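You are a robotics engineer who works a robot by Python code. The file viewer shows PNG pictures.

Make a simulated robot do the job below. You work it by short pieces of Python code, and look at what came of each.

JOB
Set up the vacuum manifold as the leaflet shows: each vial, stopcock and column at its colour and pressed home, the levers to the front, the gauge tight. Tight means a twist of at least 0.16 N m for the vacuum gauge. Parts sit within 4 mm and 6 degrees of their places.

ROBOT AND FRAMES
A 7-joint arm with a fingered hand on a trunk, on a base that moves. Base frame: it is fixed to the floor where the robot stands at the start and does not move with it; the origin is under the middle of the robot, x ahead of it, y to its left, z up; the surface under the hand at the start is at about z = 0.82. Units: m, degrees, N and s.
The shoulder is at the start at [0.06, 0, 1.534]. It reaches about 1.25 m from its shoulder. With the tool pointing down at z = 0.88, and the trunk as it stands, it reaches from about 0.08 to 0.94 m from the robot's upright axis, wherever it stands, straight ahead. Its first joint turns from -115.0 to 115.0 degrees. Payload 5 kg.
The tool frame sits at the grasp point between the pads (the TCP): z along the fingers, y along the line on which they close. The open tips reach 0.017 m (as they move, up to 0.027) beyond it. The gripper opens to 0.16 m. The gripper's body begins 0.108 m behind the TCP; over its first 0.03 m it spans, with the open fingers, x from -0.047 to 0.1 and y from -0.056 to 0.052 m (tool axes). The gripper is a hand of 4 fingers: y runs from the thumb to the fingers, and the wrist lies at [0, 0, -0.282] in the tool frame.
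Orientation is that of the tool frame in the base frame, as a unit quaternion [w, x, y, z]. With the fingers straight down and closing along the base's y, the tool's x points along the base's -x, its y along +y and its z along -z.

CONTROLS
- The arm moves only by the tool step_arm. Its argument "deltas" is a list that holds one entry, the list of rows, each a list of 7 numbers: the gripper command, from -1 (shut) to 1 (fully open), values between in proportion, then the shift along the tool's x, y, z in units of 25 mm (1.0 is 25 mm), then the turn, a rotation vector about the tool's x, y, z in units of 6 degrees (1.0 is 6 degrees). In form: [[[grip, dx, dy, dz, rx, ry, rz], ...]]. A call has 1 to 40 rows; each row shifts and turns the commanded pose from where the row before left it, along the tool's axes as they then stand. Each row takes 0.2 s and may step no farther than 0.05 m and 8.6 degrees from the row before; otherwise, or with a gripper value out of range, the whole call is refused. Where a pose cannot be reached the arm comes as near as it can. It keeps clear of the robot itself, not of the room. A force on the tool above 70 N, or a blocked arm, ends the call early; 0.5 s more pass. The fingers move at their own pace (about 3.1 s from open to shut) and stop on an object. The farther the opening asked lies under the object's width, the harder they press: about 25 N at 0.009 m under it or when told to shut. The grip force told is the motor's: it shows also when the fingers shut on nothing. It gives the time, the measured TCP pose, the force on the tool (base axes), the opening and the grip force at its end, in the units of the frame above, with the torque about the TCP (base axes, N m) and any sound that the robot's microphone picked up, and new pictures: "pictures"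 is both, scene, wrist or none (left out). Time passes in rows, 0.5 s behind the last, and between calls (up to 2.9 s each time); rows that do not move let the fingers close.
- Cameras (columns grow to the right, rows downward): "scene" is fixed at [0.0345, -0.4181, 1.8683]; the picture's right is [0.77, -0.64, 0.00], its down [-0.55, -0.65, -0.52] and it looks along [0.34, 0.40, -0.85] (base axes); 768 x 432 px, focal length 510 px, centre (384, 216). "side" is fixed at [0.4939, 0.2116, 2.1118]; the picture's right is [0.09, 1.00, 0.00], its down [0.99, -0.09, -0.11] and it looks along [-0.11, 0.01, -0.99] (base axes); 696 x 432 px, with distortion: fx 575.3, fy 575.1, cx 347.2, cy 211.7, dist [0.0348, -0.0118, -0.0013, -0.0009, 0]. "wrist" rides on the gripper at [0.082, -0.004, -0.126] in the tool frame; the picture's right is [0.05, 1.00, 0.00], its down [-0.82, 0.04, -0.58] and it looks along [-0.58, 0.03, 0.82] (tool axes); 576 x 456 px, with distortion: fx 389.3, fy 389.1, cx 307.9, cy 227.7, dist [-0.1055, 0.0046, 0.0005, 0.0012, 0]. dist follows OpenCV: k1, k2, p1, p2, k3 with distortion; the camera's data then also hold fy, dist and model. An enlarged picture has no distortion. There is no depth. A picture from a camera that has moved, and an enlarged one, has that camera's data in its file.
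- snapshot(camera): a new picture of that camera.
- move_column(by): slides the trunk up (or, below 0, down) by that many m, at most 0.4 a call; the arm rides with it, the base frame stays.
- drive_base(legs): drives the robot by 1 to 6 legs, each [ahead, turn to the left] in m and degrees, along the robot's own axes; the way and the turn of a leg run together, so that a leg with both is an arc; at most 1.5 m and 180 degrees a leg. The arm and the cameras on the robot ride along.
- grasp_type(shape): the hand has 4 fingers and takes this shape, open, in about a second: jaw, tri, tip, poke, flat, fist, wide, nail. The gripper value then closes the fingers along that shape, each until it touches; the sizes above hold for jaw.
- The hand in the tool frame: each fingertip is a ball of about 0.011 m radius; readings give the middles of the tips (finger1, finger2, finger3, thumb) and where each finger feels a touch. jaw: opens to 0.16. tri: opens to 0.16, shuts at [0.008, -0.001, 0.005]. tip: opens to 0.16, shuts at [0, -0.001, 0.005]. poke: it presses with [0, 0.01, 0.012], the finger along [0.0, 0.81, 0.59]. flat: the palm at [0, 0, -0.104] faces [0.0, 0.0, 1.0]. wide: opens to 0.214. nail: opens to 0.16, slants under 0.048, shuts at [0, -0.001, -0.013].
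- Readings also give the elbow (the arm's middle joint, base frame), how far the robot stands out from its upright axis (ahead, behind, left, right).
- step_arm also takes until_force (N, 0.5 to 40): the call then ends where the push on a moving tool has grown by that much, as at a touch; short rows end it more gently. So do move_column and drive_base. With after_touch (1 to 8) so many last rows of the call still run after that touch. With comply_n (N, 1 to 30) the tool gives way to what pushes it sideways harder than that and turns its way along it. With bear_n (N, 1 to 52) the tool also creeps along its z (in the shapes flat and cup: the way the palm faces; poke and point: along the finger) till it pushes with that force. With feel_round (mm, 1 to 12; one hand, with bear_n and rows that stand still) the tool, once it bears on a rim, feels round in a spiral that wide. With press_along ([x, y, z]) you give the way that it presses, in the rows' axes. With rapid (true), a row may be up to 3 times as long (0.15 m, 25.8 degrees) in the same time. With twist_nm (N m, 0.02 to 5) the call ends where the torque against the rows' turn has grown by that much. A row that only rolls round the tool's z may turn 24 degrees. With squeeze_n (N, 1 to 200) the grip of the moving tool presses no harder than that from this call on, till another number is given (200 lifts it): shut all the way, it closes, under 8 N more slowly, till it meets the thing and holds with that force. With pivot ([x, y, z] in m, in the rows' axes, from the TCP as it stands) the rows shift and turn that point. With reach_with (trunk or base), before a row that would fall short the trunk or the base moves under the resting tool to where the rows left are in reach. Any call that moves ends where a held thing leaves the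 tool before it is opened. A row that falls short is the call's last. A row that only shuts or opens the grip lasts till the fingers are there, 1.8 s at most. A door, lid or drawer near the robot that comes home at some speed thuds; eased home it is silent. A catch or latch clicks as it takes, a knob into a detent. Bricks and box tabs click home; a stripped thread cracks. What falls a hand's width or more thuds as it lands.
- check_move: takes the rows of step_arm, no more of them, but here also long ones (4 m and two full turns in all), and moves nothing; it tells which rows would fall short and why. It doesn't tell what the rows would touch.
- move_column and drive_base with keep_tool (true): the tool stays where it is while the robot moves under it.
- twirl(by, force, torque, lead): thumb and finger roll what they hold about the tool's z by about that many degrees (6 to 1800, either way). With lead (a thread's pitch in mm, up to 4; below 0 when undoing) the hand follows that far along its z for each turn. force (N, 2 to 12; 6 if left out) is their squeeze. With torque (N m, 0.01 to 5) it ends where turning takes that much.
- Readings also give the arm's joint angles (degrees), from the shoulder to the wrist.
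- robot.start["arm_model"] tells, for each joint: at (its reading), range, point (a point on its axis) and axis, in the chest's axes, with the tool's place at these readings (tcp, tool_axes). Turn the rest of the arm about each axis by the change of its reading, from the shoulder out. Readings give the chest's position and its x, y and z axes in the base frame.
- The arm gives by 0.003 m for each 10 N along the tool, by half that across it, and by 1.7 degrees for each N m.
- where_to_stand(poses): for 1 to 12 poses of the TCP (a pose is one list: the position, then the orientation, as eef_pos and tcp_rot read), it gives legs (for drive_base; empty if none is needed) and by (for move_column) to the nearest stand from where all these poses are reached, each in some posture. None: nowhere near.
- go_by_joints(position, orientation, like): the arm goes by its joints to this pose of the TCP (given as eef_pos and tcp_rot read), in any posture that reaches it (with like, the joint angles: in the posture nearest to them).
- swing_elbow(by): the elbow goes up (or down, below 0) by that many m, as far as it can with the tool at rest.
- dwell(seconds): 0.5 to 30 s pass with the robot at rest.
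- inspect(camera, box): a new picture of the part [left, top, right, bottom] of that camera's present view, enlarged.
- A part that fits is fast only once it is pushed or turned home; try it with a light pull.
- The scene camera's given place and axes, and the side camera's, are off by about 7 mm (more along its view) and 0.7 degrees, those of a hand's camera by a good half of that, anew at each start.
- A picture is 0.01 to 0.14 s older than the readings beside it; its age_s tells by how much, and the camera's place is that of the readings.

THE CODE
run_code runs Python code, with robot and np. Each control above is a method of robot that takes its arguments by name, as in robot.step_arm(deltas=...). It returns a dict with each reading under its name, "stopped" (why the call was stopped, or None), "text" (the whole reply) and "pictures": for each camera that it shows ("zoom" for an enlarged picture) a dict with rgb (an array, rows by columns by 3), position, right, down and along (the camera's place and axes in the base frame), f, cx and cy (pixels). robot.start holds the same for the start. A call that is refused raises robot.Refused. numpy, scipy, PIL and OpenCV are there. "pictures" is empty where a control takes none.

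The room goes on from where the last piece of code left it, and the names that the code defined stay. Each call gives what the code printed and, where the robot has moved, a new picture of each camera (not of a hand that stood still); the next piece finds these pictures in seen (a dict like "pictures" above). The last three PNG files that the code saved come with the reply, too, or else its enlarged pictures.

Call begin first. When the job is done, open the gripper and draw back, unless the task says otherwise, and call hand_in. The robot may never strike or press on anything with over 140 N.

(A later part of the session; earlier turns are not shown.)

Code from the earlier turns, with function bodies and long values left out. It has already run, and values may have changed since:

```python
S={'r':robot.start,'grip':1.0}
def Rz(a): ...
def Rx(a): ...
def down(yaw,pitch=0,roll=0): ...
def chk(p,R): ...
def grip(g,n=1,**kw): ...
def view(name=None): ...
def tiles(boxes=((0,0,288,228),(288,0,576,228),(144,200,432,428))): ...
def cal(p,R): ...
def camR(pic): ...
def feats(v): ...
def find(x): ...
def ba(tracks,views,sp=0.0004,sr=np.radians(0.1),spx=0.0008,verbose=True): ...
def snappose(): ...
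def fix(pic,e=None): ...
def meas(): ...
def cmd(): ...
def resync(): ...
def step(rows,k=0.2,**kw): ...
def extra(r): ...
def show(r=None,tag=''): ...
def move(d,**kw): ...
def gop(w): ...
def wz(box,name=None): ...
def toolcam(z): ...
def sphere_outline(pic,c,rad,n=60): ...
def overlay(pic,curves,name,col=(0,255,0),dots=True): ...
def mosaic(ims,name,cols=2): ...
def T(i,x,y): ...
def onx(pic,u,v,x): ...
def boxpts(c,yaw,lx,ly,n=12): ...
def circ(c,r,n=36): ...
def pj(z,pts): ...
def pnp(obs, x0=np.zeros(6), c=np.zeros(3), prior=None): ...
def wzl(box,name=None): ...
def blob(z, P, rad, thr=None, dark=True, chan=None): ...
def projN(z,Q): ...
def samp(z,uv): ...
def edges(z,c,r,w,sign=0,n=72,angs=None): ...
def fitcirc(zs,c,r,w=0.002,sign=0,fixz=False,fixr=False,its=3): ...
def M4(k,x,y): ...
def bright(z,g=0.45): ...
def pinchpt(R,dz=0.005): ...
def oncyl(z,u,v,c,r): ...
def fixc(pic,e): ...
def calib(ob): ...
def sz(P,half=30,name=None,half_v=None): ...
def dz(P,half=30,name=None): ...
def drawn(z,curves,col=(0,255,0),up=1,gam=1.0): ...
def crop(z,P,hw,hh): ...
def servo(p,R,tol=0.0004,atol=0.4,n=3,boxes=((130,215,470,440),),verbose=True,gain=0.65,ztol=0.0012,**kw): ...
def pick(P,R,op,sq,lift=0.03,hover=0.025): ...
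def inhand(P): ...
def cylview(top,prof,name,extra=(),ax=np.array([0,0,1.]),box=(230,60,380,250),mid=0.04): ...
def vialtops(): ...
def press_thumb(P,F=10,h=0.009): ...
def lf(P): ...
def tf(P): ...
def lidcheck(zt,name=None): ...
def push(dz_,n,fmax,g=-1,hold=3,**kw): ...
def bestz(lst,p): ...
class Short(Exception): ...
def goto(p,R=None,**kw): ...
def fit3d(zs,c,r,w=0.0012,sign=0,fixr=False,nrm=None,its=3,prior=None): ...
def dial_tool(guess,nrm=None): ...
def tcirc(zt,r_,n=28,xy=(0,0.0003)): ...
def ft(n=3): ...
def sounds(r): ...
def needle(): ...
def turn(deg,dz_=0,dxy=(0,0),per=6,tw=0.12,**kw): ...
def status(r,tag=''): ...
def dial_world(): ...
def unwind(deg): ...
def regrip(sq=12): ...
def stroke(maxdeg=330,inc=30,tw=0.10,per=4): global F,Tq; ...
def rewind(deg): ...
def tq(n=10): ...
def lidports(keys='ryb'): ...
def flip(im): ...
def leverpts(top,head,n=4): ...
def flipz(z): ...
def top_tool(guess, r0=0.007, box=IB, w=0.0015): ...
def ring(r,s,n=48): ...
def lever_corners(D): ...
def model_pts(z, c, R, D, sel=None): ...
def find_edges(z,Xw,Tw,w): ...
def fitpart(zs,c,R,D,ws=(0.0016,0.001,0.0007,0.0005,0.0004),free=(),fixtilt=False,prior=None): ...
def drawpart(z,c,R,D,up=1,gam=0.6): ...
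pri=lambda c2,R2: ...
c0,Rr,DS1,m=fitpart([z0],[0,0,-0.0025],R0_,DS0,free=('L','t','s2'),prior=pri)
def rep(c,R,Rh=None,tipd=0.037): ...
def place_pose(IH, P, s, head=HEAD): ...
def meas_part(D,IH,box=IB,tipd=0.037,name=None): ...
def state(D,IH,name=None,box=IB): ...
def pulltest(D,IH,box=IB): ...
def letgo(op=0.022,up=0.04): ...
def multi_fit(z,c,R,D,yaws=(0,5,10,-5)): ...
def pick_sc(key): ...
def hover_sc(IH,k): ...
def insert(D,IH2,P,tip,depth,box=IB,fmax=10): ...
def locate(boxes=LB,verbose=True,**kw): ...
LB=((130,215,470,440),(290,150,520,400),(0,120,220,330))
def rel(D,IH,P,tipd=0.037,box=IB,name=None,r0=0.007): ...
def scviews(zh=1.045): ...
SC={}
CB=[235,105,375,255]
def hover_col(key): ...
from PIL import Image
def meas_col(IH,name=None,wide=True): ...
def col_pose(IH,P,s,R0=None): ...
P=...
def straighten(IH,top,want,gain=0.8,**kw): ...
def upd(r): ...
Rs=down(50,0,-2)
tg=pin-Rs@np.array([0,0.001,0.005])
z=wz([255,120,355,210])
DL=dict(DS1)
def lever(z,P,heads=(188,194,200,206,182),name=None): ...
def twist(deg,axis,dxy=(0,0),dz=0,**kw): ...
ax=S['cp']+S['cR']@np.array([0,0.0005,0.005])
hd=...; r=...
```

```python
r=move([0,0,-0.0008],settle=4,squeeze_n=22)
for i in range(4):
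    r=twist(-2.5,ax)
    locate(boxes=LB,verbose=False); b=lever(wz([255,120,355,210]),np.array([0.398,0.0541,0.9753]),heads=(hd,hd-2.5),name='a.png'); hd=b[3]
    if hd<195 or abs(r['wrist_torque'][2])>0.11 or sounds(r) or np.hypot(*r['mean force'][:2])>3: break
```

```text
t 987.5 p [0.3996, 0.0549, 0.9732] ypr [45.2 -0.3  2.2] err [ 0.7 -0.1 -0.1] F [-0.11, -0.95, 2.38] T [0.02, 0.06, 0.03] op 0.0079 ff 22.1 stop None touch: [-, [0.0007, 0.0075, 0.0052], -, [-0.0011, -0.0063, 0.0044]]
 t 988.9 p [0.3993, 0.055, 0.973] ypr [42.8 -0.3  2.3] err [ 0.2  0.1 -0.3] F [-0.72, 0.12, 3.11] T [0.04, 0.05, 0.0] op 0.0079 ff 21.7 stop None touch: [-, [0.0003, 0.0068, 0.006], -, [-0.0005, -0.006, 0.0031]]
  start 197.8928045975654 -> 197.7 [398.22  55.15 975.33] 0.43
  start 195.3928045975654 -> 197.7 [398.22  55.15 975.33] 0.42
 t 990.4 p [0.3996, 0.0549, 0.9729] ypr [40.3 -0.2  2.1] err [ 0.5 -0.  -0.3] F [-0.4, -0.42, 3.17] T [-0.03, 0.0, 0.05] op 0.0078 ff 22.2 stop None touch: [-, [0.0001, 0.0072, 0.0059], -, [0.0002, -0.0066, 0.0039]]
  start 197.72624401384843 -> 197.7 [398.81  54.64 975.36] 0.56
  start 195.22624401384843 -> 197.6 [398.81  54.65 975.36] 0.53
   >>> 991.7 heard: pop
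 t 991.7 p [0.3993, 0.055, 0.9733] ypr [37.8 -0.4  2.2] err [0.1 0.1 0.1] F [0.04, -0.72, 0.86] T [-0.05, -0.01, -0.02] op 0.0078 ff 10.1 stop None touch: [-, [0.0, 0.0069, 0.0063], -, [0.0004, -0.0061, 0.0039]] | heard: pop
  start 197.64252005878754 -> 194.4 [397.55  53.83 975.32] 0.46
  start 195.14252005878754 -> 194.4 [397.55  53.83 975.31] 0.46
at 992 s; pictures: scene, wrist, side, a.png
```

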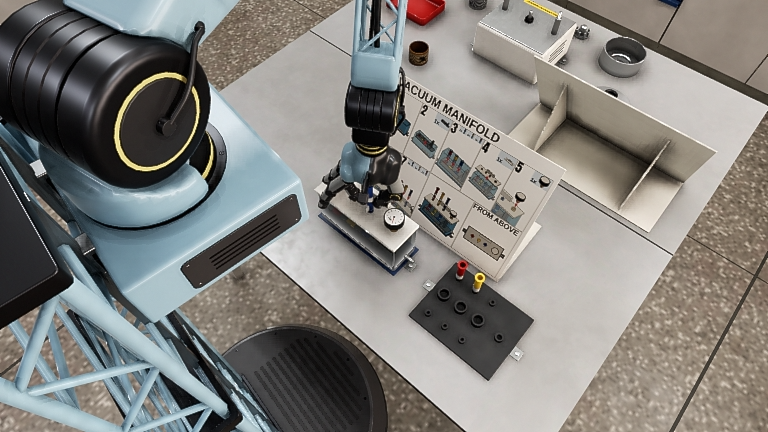

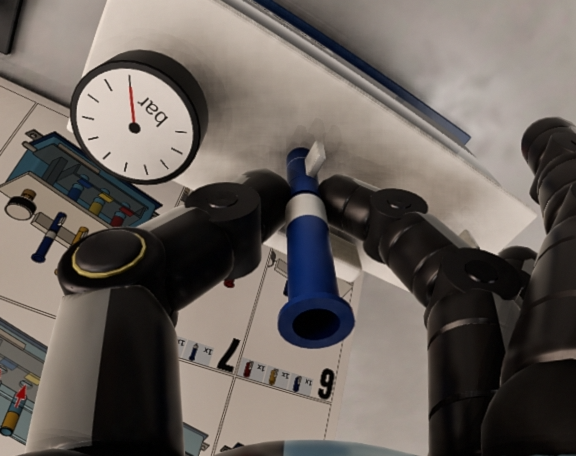

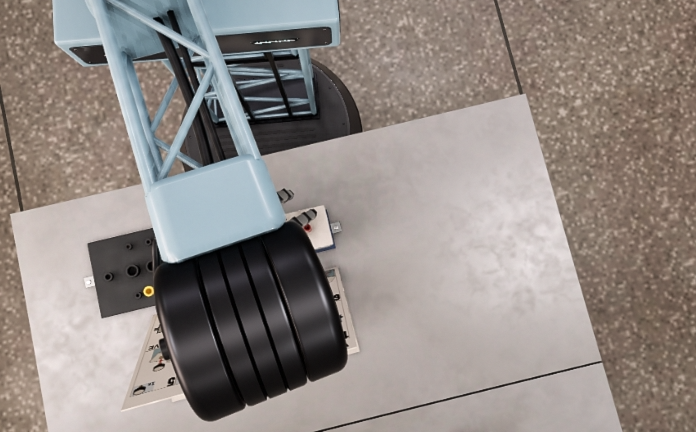

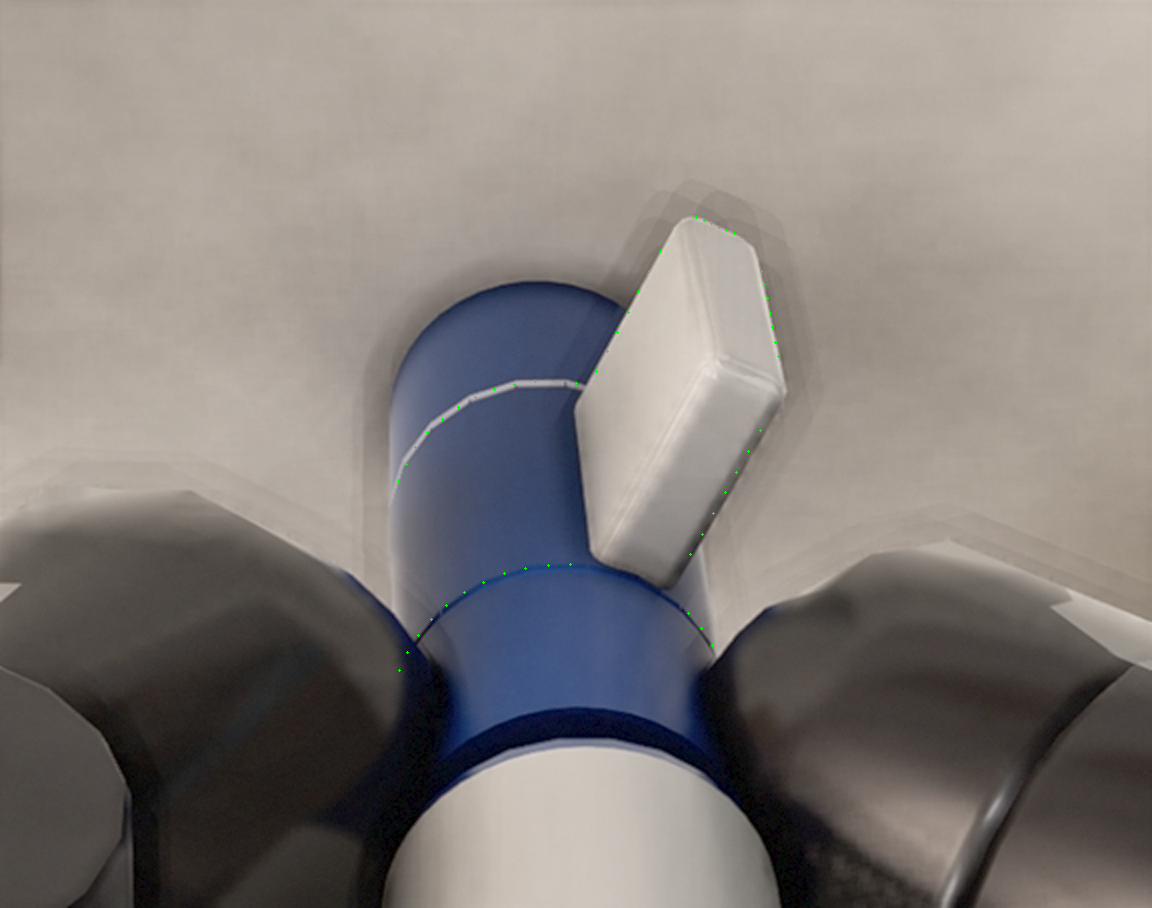

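```python
def tipsbase():
    r=S['r']; return [S['cp']+S['cR']@np.array(t) for t in r['fingertips']]
def gaps():
    for nm,t in zip(['f1','f2','f3','th'],tipsbase()):
        print(nm,np.round(t*1000,1),{k:round(float(np.hypot(*(t-SC[k])[:2])*1000-18),1) for k in 'ry'})
gaps()
zs=sz(SC['y']+[0,0,0.0],32,'c.png')
r=grip(-1,8,squeeze_n=4); show(r); gaps()
locate(boxes=LB,verbose=False); b=lever(wz([255,120,355,210]),np.array([0.398,0.0541,0.9753]),heads=(hd,hd-2.5),name='a.png'); hd=b[3]
```

```text
f1 [317.7 111.3 971.3] {'r': 56.3, 'y': 56.4}
f2 [390.5  65.4 967.7] {'r': 60.5, 'y': 15.8}
f3 [361.2 153.9 974. ] {'r': 7.5, 'y': 44.3}
th [408.6  42.2 968.2] {'r': 86.3, 'y': 41.7}
 t 993.4 p [0.3993, 0.0549, 0.9734] ypr [37.8 -0.4  2.2] err [ 0.1 -0.   0.2] F [-0.02, -0.06, 1.54] T [0.0, 0.0, 0.01] op 0.0085 ff 3.0 stop None touch: [-, [-0.0001, 0.0068, 0.0057], -, [0.0, -0.0056, 0.0049]]
f1 [308.9 122.8 980.9] {'r': 60.5, 'y': 67.6}
f2 [389.2  66.2 967.7] {'r': 59.6, 'y': 15.1}
f3 [352.8 163.9 984.6] {'r': 19.7, 'y': 57.2}
th [409.7  41.1 968.5] {'r': 87.6, 'y': 43.0}
  start 194.35139483317533 -> 194.0 [397.6   53.86 975.31] 0.48
  start 191.85139483317533 -> 193.9 [397.6   53.86 975.31] 0.51
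at 993 s; pictures: scene, wrist, side, c.png, a.png
```

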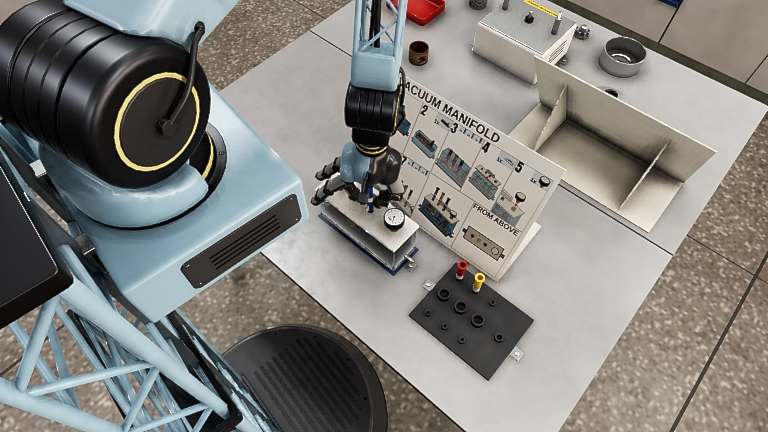

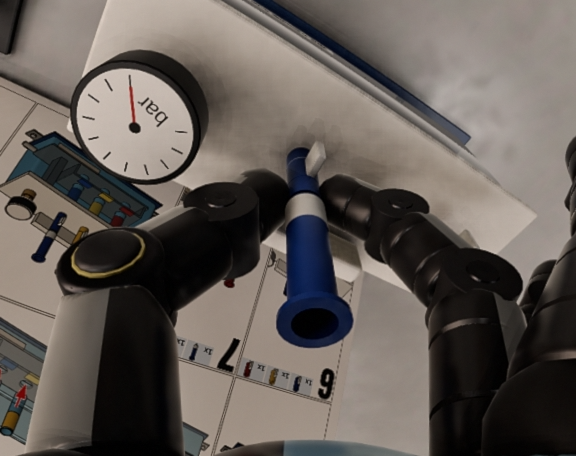

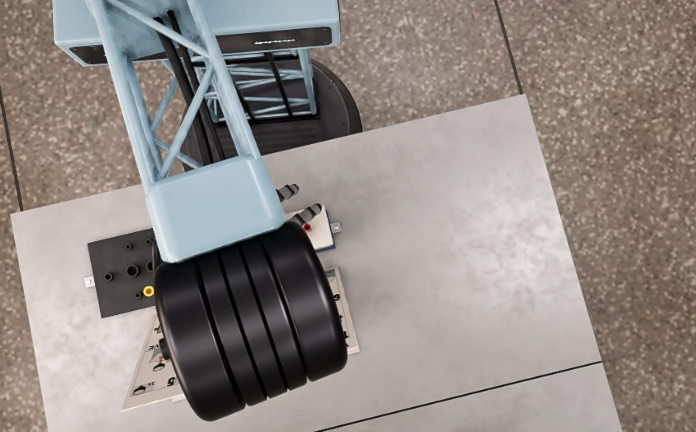

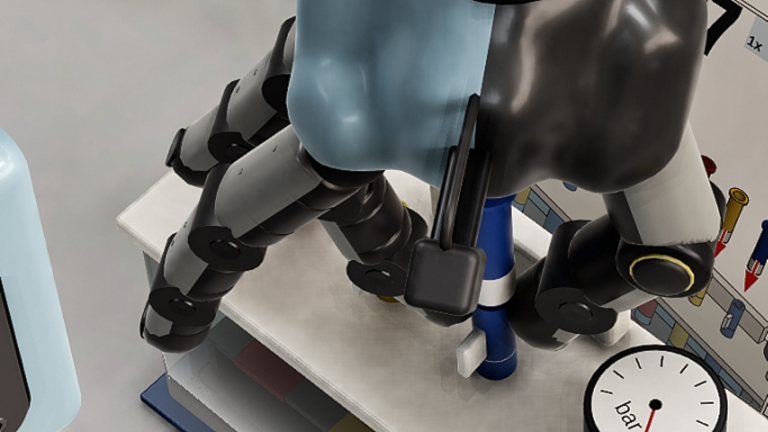

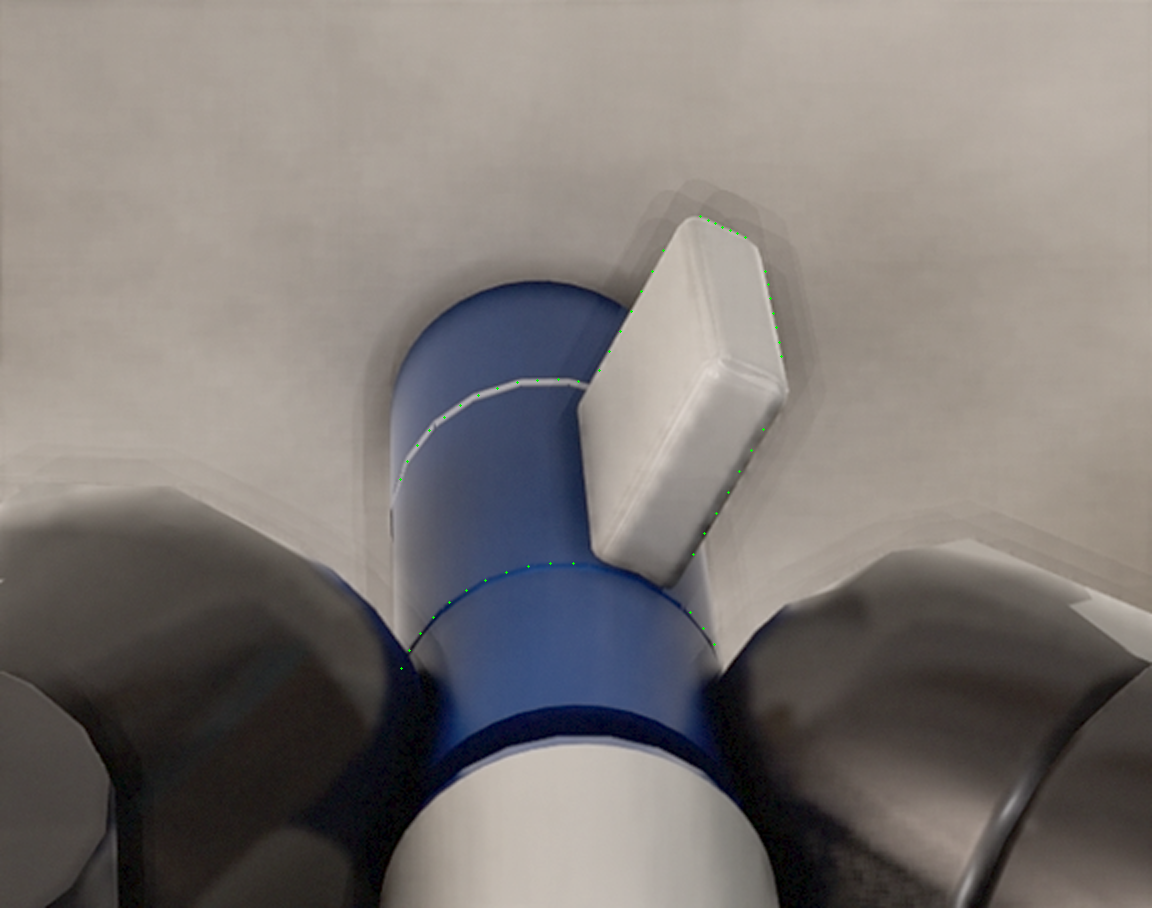

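```python
move([0,0,0.0006],settle=2)
r=grip(gop(0.021),3); show(r)
Rs=down(46,0,-2)
pin=np.array([0.3979,0.0542,0.9700]); tg=pin-Rs@np.array([0,0.0005,0.005])
goto(tg,Rs,astep=2,step_=0.001,settle=3)
servo(tg,Rs,boxes=LB,n=1)
def hd_now(h0,name='a.png',P_=None):
    locate(boxes=LB,verbose=False); z=wz([255,120,355,210]); P_=np.array([0.3979,0.0542,0.9753]) if P_ is None else P_
    b=lever(z,P_,heads=(h0,h0+4,h0-4),name=name); print('in tool',np.round(S['vR'].T@(b[0]-[0,0,0.005]-S['vp'])*1000,2)); return b
b=hd_now(194)
```

```text
t 994.1 p [0.3993, 0.0549, 0.9734] ypr [37.8 -0.4  2.2] err [ 0.1 -0.  -0.4] F [0.11, 0.14, 1.52] T [0.0, -0.01, -0.02] op 0.0085 ff 2.8 stop None touch: [-, [-0.0002, 0.0073, 0.0058], -, [-0.0003, -0.0055, 0.0055]]
 t 996.0 p [0.3993, 0.055, 0.973] ypr [37.8 -0.3  2.2] err [ 0.1  0.1 -0.7] F [0.06, -0.14, 0.51] T [-0.01, -0.03, -0.01] op 0.0188 ff 0.0 stop None 
 t 997.7 p [0.3991, 0.053, 0.9729] ypr [45.9  0.1  1.6] err [ 0.7 -0.7 -2.1] F [0.5, -0.12, 0.07] T [0.04, -0.04, 0.02] op 0.0188 ff 0.1 stop None 
  servo [-0.64  1.28  0.41] [ 0.21  0.3  -0.04]
  servo [0.03 0.79 0.64] [ 0.19  0.33 -0.01]
  start 194 -> 193.5 [397.56  53.87 975.3 ] 0.38
  start 198 -> 193.5 [397.56  53.87 975.3 ] 0.44
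  start 190 -> 193.5 [397.56  53.87 975.3 ] 0.44
in tool [-0.12  1.14  4.03]
at 998 s; pictures: scene, wrist, side, a.png
```

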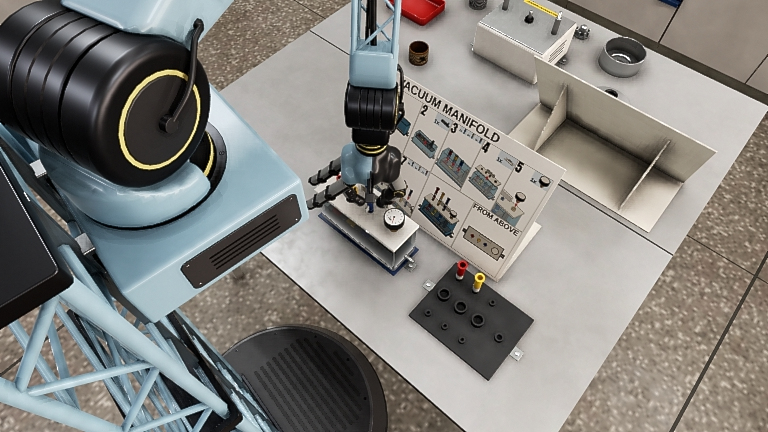

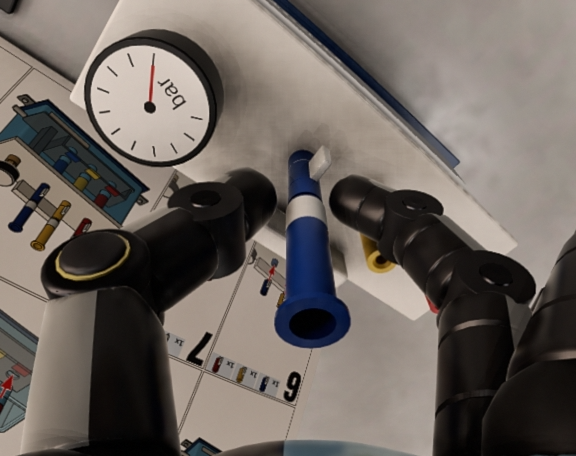

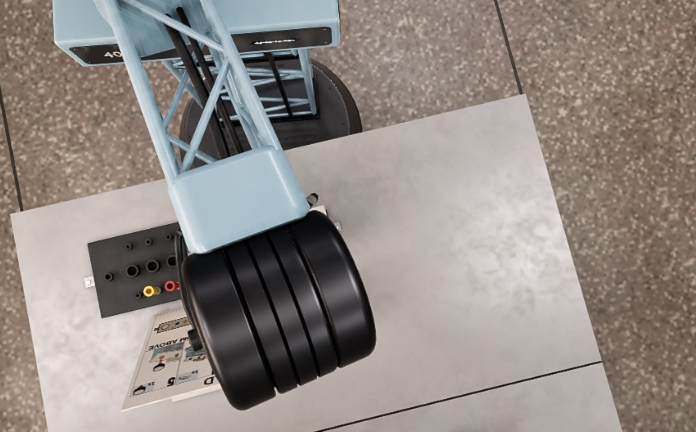

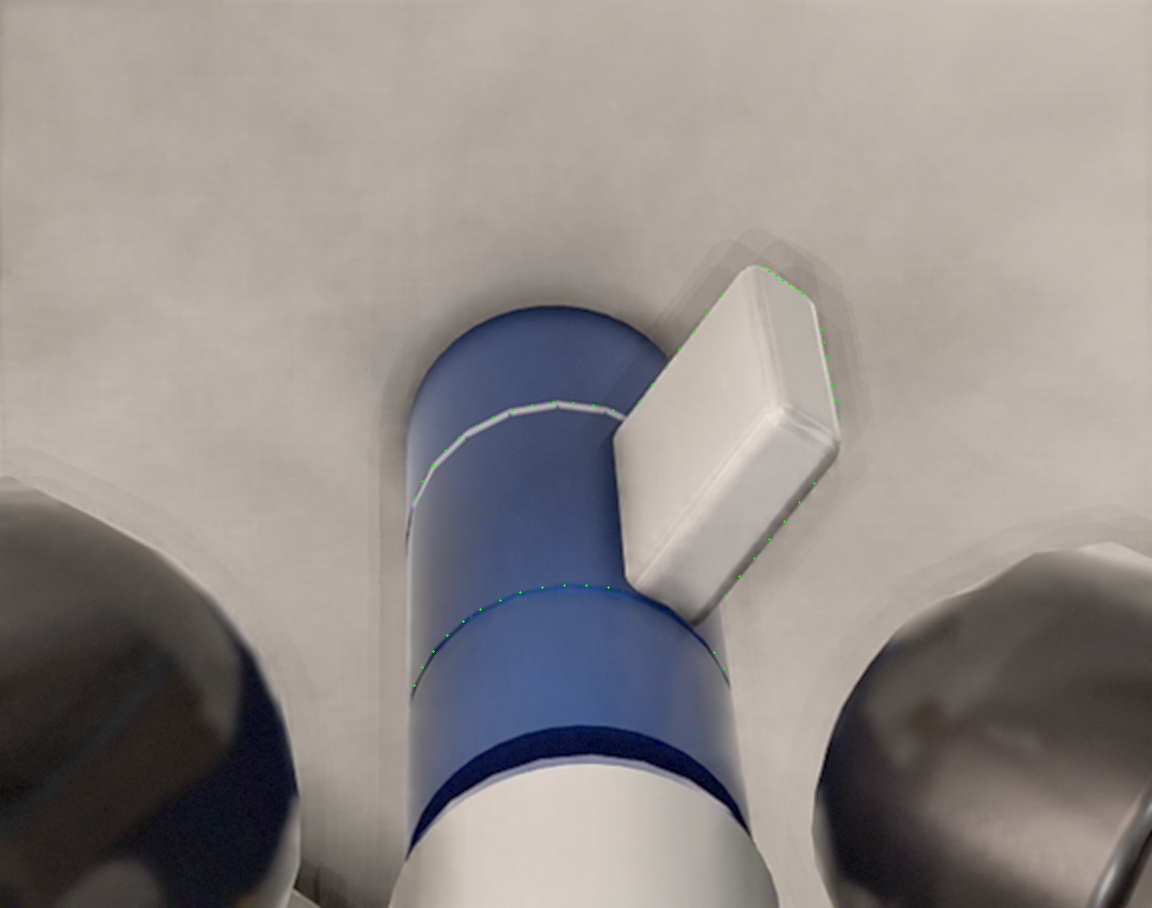

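```python
move([0,0,0.0008],settle=2,quiet=True)
r=grip(-1,10,squeeze_n=5); show(r)
r=move([0,0,0.0015],step_=0.0005,settle=3,squeeze_n=8)
b=hd_now(194,P_=np.array([0.3976,0.0539,0.9762])); gaps()
```

```text
t 1001.9 p [0.3986, 0.0538, 0.9757] ypr [45.9  0.1  1.6] err [0.2 0.7 0.4] F [-0.17, 0.06, 0.18] T [0.0, -0.02, -0.03] op 0.0091 ff 5.2 stop None touch: [-, [0.0018, 0.0072, 0.0061], -, [-0.0007, -0.0065, 0.0042]]
 t 1003.2 p [0.3978, 0.0529, 0.9778] ypr [45.9  0.1  1.6] err [-0.6 -0.2  1. ] F [-0.07, 0.25, 0.07] T [-0.01, 0.02, 0.02] op 0.0093 ff 7.8 stop None touch: [-, [0.0009, 0.0067, 0.0065], -, [-0.0008, -0.0068, 0.0046]]
  start 194 -> 200.0 [397.98  54.66 976.2 ] 0.5
  start 198 -> 200.0 [397.98  54.66 976.2 ] 0.49
  start 190 -> 195.3 [398.03  54.7  976.2 ] 0.69
in tool [-1.4   1.27  5.94]
f1 [310.   98.  975.2] {'r': 69.5, 'y': 63.1}
f2 [388.2  64.1 971.4] {'r': 61.7, 'y': 17.3}
f3 [349.9 141.7 976. ] {'r': 16.7, 'y': 41.2}
th [410.3  41.2 972.4] {'r': 87.6, 'y': 43.1}
at 1003 s; pictures: scene, wrist, side, a.png
```

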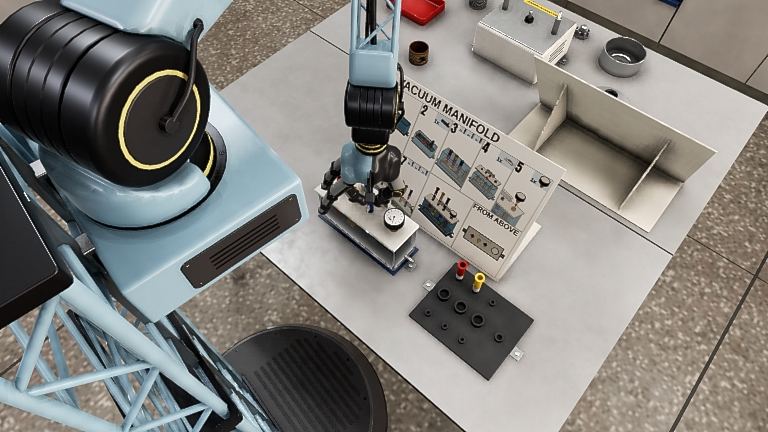

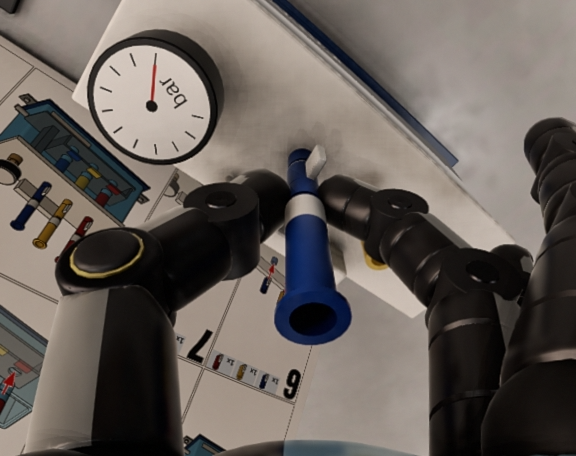

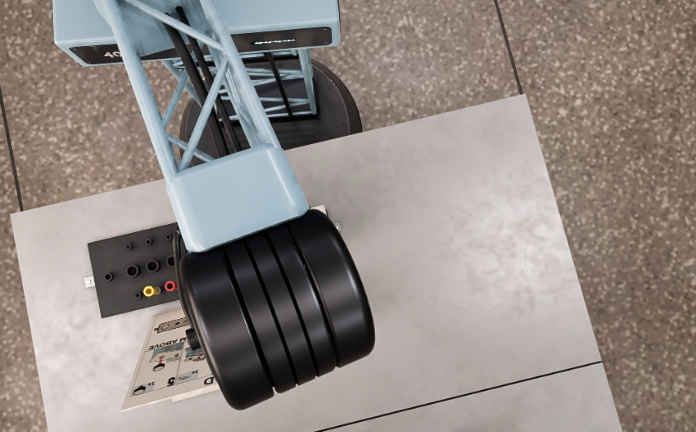

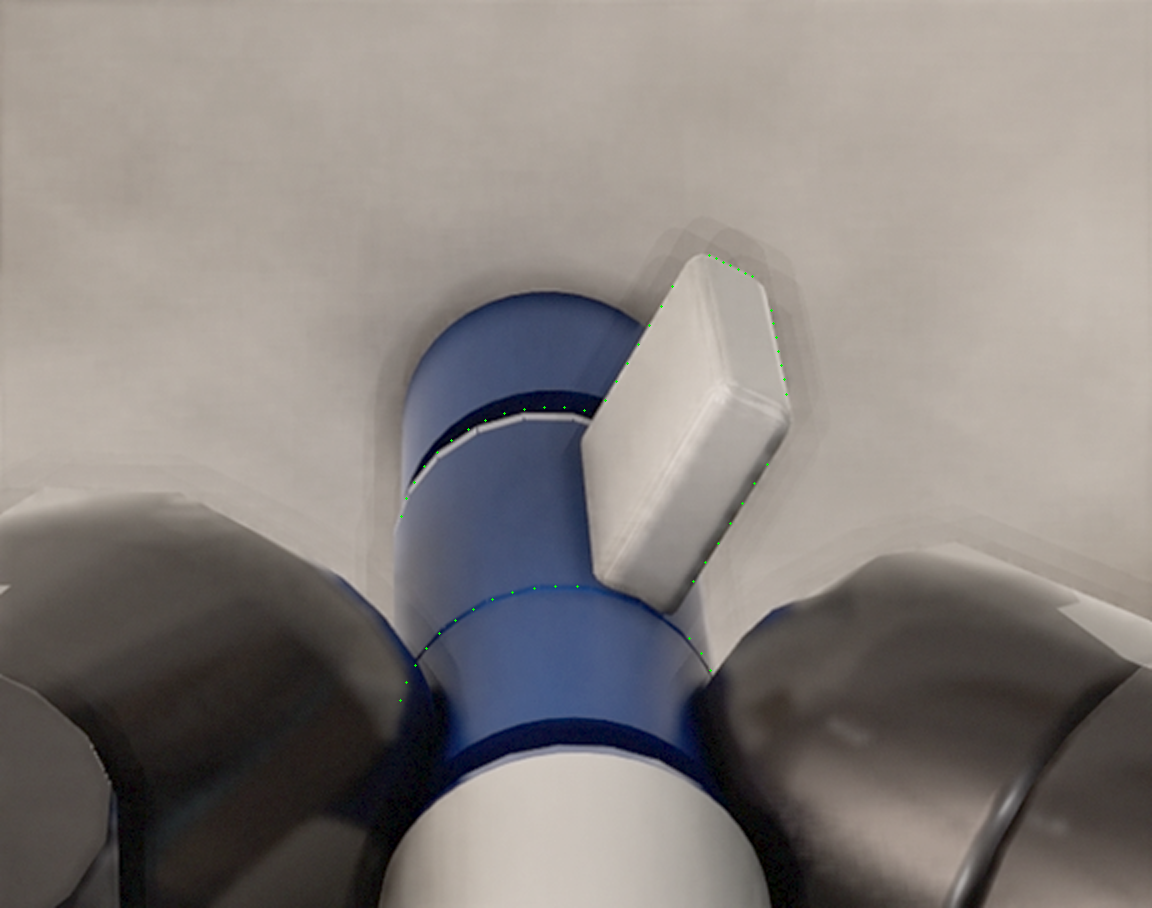

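```python
move([0,0,-0.0006],settle=2,squeeze_n=4)
r=grip(gop(0.021),3); show(r)
Rs=down(60,0,-2)
pin=np.array([0.3977,0.0541,0.9705]); tg=pin-Rs@np.array([0,0.0005,0.005])
goto(tg,Rs,astep=2,step_=0.001,settle=3,until_force=2)
servo(tg,Rs,boxes=LB,n=1)
b=hd_now(200)
```

```text
t 1004.3 p [0.3979, 0.0531, 0.9776] ypr [45.9  0.1  1.6] err [-0.4  0.   1.2] F [-0.16, 0.35, -0.06] T [0.01, 0.01, -0.01] op 0.009 ff 4.3 stop None touch: [-, [0.0009, 0.0058, 0.0061], -, [-0.0007, -0.0066, 0.0032]]
 t 1006.2 p [0.3979, 0.0531, 0.9777] ypr [45.9  0.1  1.6] err [-0.3  0.   1.1] F [-0.28, 0.1, 0.13] T [-0.02, -0.02, 0.02] op 0.0201 ff 0.1 stop None 
 t 1008.5 p [0.3973, 0.0553, 0.9768] ypr [59.9  0.1  2.3] err [-1.   1.5  1.3] F [0.16, -0.03, -0.15] T [-0.02, -0.01, 0.0] op 0.0201 ff 0.1 stop None 
  servo [-0.02 -0.59 -0.43] [-0.07 -0.11  0.14]
  servo [-0.02 -0.44 -0.51] [-0.06 -0.11  0.15]
  start 200 -> 200.6 [396.61  54.26 975.3 ] 0.48
  start 204 -> 212.9 [396.5   54.22 975.32] 0.55
  start 196 -> 200.6 [396.6   54.26 975.3 ] 0.45
in tool [0.85 1.25 5.77]
at 1009 s; pictures: scene, wrist, side, a.png
```

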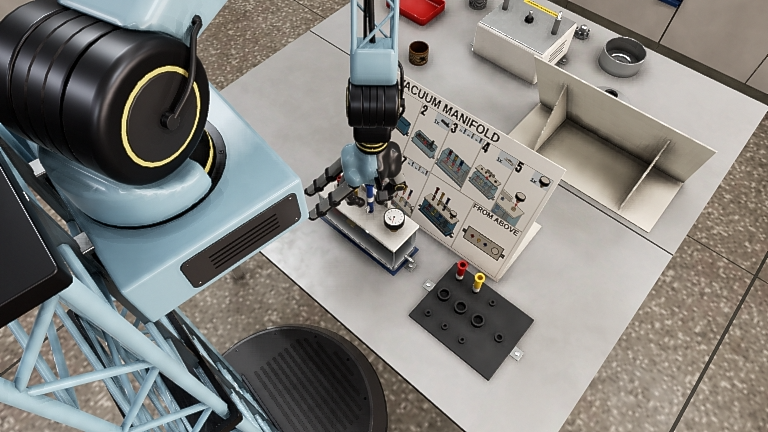

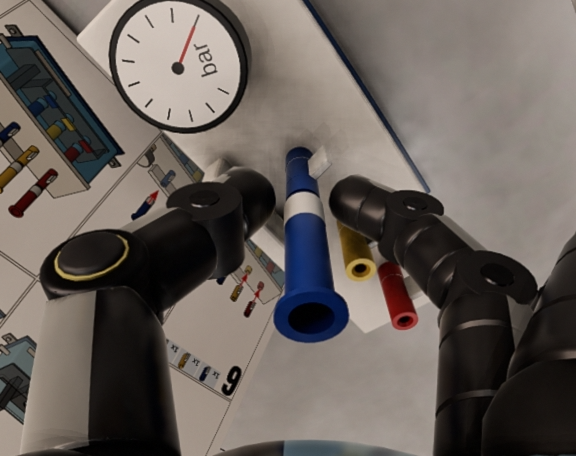

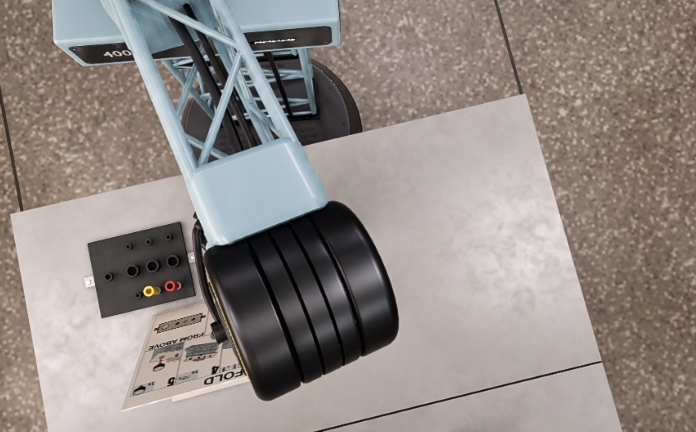

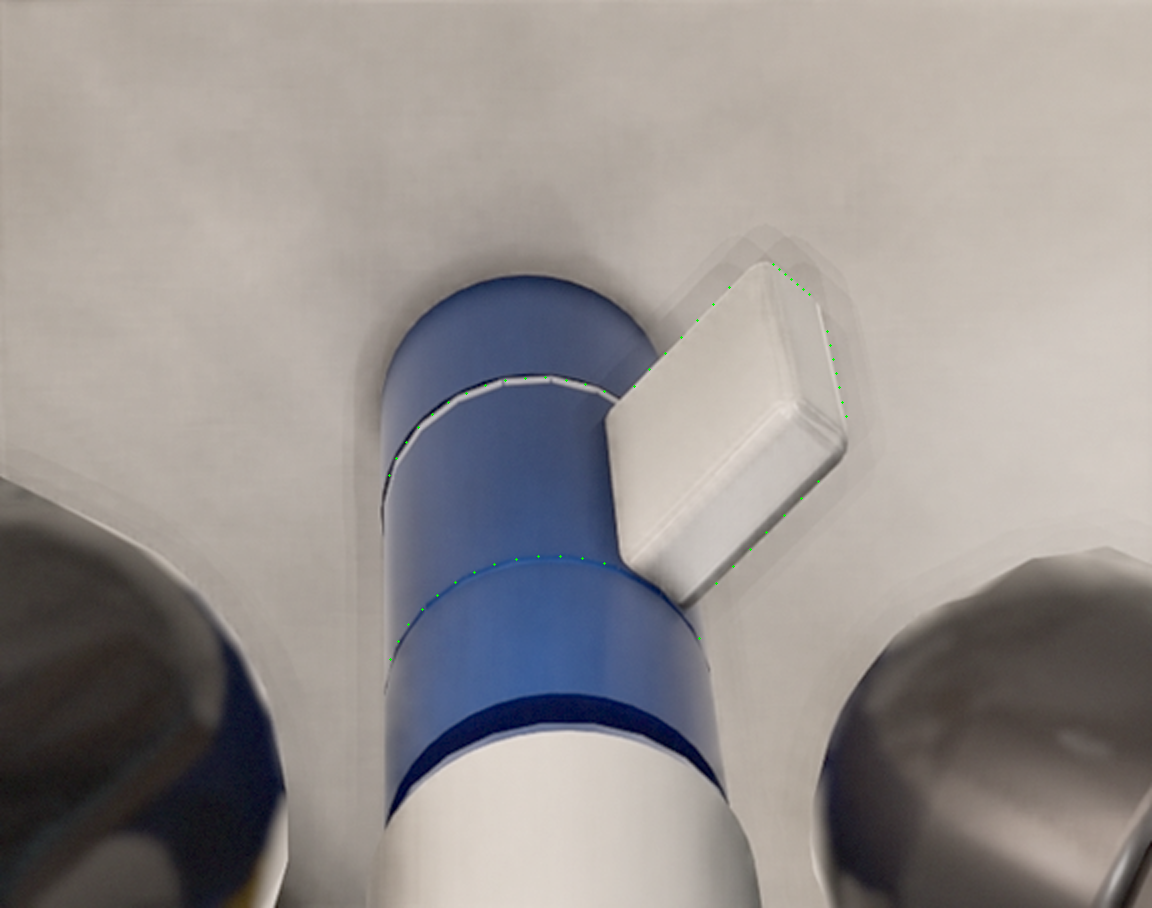

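```python
r=grip(-1,10,squeeze_n=5); show(r)
r=move([0,0,0.0012],step_=0.0005,settle=3,squeeze_n=8)
b=hd_now(206,P_=np.array([0.397,0.0542,0.9762])); hd=b[3]
ax=S['cp']+S['cR']@np.array([0,0.0005,0.005])
r=twist(max(-14,(188.4-hd)*0.8),ax,until_force=2.5)
b=hd_now(hd+max(-14,(188.4-hd)*0.8),P_=np.array([0.397,0.0542,0.9762])); hd=b[3]; gaps()
```

```text
t 1012.0 p [0.3973, 0.0552, 0.9768] ypr [59.8  0.1  2.2] err [-1.   1.   0.8] F [0.0, -0.05, 0.1] T [0.0, 0.01, 0.02] op 0.0067 ff 5.1 stop None touch: [-, [0.001, 0.0083, 0.0058], -, [-0.0019, -0.0059, 0.005]]
 t 1013.3 p [0.3982, 0.0537, 0.977] ypr [59.8  0.1  2.2] err [-0.1 -0.5 -0.2] F [0.02, -0.15, -0.06] T [0.03, -0.02, -0.02] op 0.0071 ff 7.9 stop None touch: [-, [0.0001, 0.0074, 0.0068], -, [-0.0016, -0.0059, 0.0051]]
  start 206 -> 210.6 [397.37  54.73 976.22] 0.67
  start 210 -> 210.6 [397.37  54.73 976.22] 0.69
  start 202 -> 203.3 [397.69  54.62 976.21] 0.91
in tool [-0.91  0.96  5.64]
 t 1016.9 p [0.3984, 0.0532, 0.9766] ypr [46.1  0.2  2.2] err [ 0.2 -0.8 -0.5] F [0.03, -0.01, 0.26] T [0.02, -0.01, 0.01] op 0.0071 ff 8.2 stop None touch: [-, [0.001, 0.0067, 0.0065], -, [-0.0013, -0.0067, 0.0052]]
  start 196.57399914970563 -> 198.1 [398.73  55.37 976.24] 0.73
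  start 200.57399914970563 -> 198.1 [398.73  55.37 976.24] 0.7
  start 192.57399914970563 -> 197.3 [397.91  55.22 976.2 ] 0.74
in tool [-1.26  0.98  6.08]
f1 [308.6  98.9 975.6] {'r': 70.1, 'y': 64.5}
f2 [386.9  64.7 971.9] {'r': 61.0, 'y': 16.8}
f3 [350.2 141.3 977. ] {'r': 16.4, 'y': 40.7}
th [409.4  42.9 972.3] {'r': 85.8, 'y': 41.2}
at 1017 s; pictures: scene, wrist, side, a.png
```

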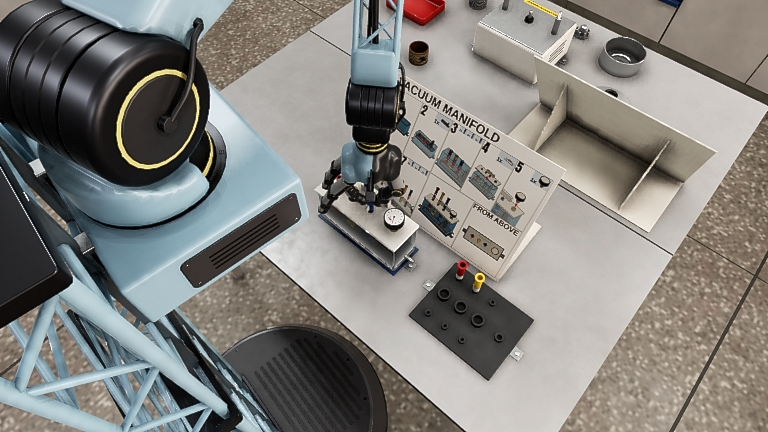

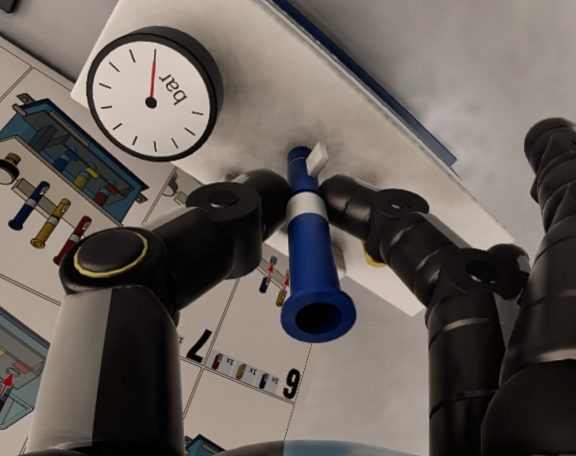

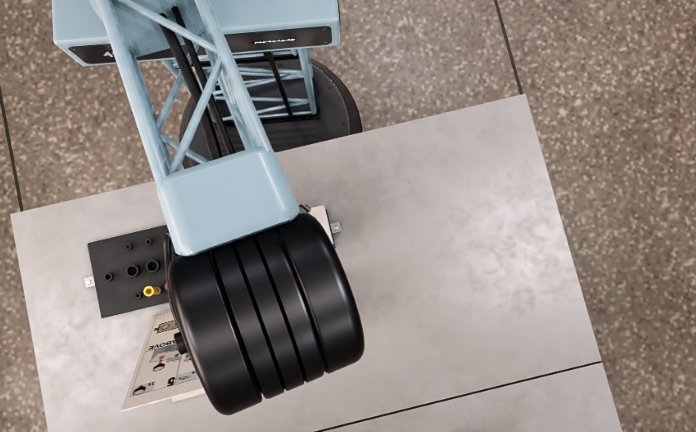

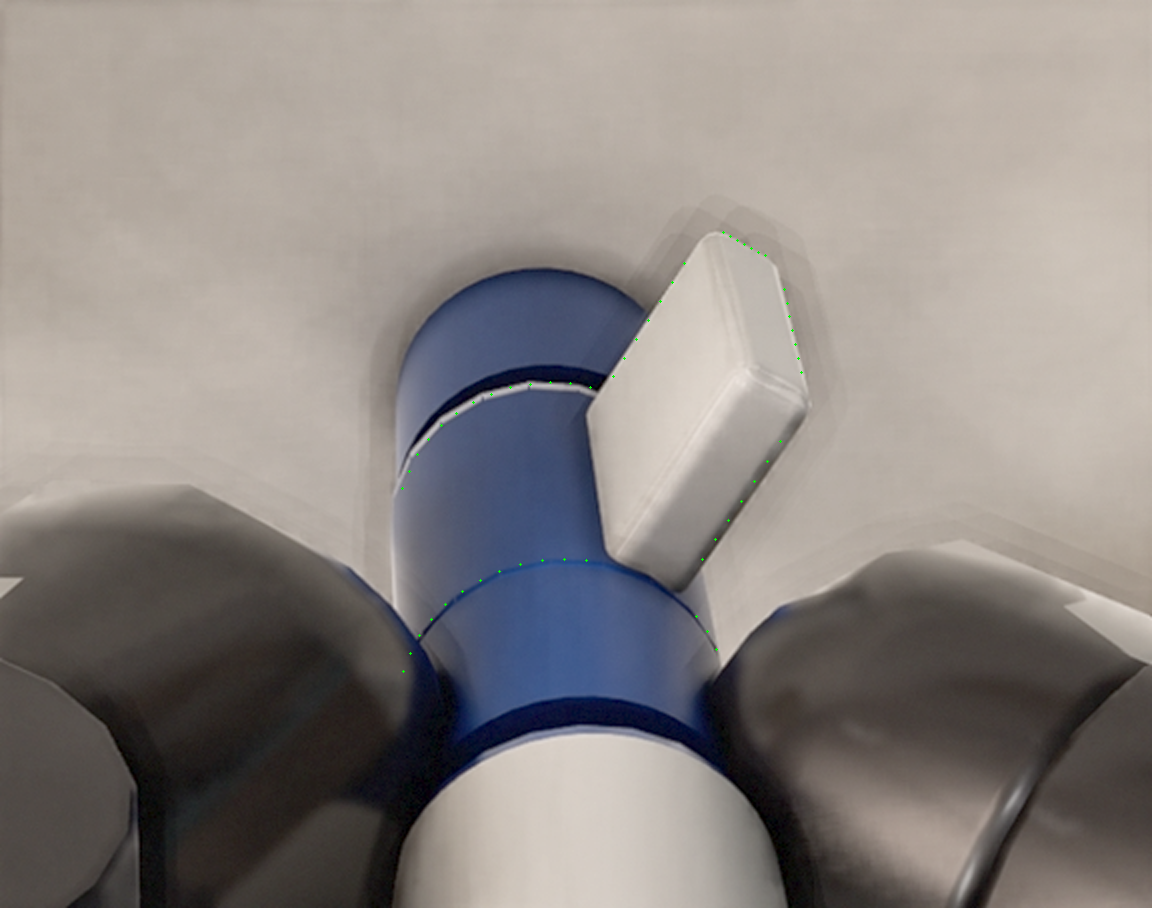

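```python
r=grip(-1,6,squeeze_n=4.5); gaps()
r=twist(-8.8,ax,until_force=2.0)
b=hd_now(189,P_=np.array([0.398,0.0546,0.9762])); hd=b[3]; gaps()
```

```text
f1 [304.9 102.6 978.9] {'r': 71.6, 'y': 68.3}
f2 [386.8  63.9 970.3] {'r': 61.8, 'y': 17.6}
f3 [347.4 145.6 980. ] {'r': 19.2, 'y': 45.7}
th [410.5  42.5 972.1] {'r': 86.5, 'y': 42.0}
 t 1020.8 p [0.3985, 0.0535, 0.9767] ypr [37.1 -0.1  2.1] err [ 0.4 -0.2 -0.3] F [0.23, -0.02, 0.18] T [0.03, -0.01, -0.02] op 0.0063 ff 4.8 stop None touch: [-, [0.0016, 0.0064, 0.0059], -, [-0.0008, -0.0052, 0.005]]
  start 189 -> 188.9 [398.65  55.08 976.24] 0.59
  start 193 -> 189.0 [398.65  55.07 976.24] 0.72
  start 185 -> 188.9 [398.66  55.07 976.24] 0.62
in tool [-0.56  0.66  6.36]
f1 [313.2 115.7 979.1] {'r': 58.6, 'y': 61.6}
f2 [388.5  65.4 970.2] {'r': 60.4, 'y': 16.0}
f3 [360.6 152.4 980.4] {'r': 7.5, 'y': 43.3}
th [408.6  40.6 972. ] {'r': 87.8, 'y': 43.2}
at 1021 s; pictures: scene, wrist, side, a.png
```

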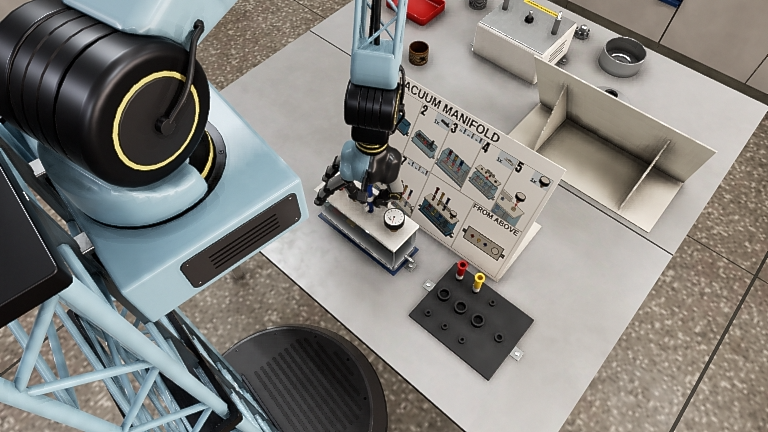

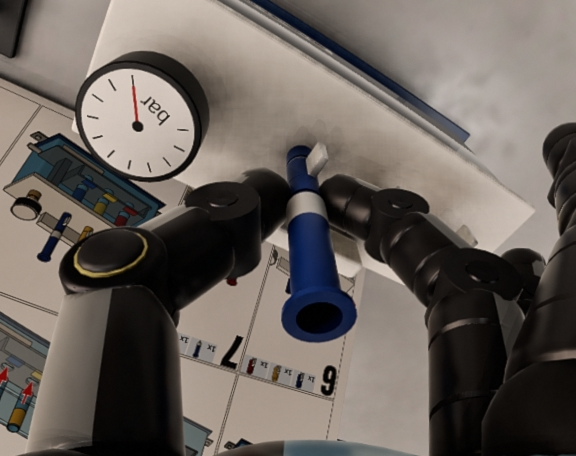

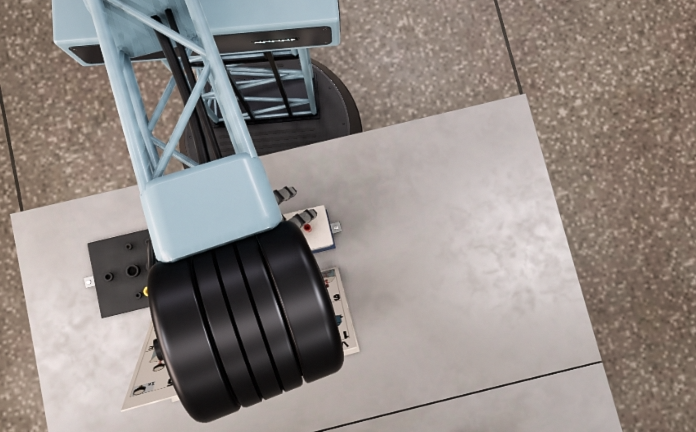

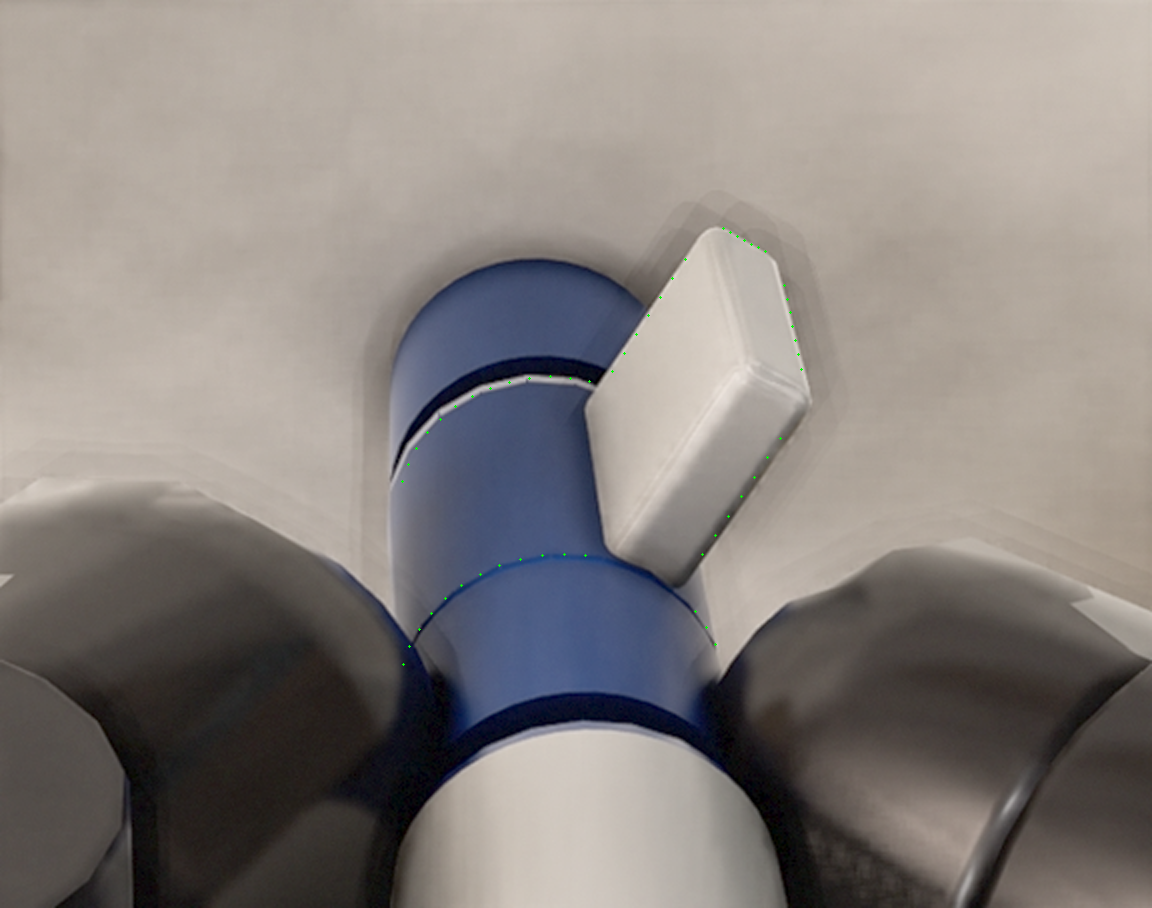

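```python
r=push(-0.0006,12,4.5)
b=hd_now(189,P_=np.array([0.398,0.0546,0.9753])); hd=b[3]; gaps()
```

```text
cmd z 0.9764 z 0.9768 F [-0.09, -0.29, 0.22] T [0.01, 0.03, -0.01]  
  cmd z 0.9758 z 0.9765 F [0.13, 0.05, -0.04] T [-0.01, 0.01, 0.03]  
   >>> 1023.5 heard: snap
  cmd z 0.9752 z 0.9755 F [0.35, -0.88, 2.08] T [0.03, 0.0, -0.03]  heard: snap
  cmd z 0.9746 z 0.9755 F [0.56, -0.96, 2.2] T [-0.01, -0.01, 0.0]  
  cmd z 0.974 z 0.9752 F [0.33, -1.32, 2.95] T [-0.02, -0.03, 0.01]  
  cmd z 0.9734 z 0.9753 F [0.04, -0.56, 4.9] T [-0.01, -0.01, -0.01]  
  start 189 -> 187.8 [399.14  55.39 975.35] 0.54
  start 193 -> 187.8 [399.14  55.39 975.36] 0.5
  start 185 -> 187.8 [399.15  55.39 975.36] 0.5
in tool [-1.32  0.88  4.38]
f1 [313.2 115.7 975.5] {'r': 58.6, 'y': 61.6}
f2 [389.5  65.9 968.3] {'r': 59.9, 'y': 15.4}
f3 [360.6 152.4 976.8] {'r': 7.5, 'y': 43.3}
th [408.6  40.6 968.4] {'r': 87.8, 'y': 43.2}
at 1026 s; pictures: scene, wrist, side, a.png
```

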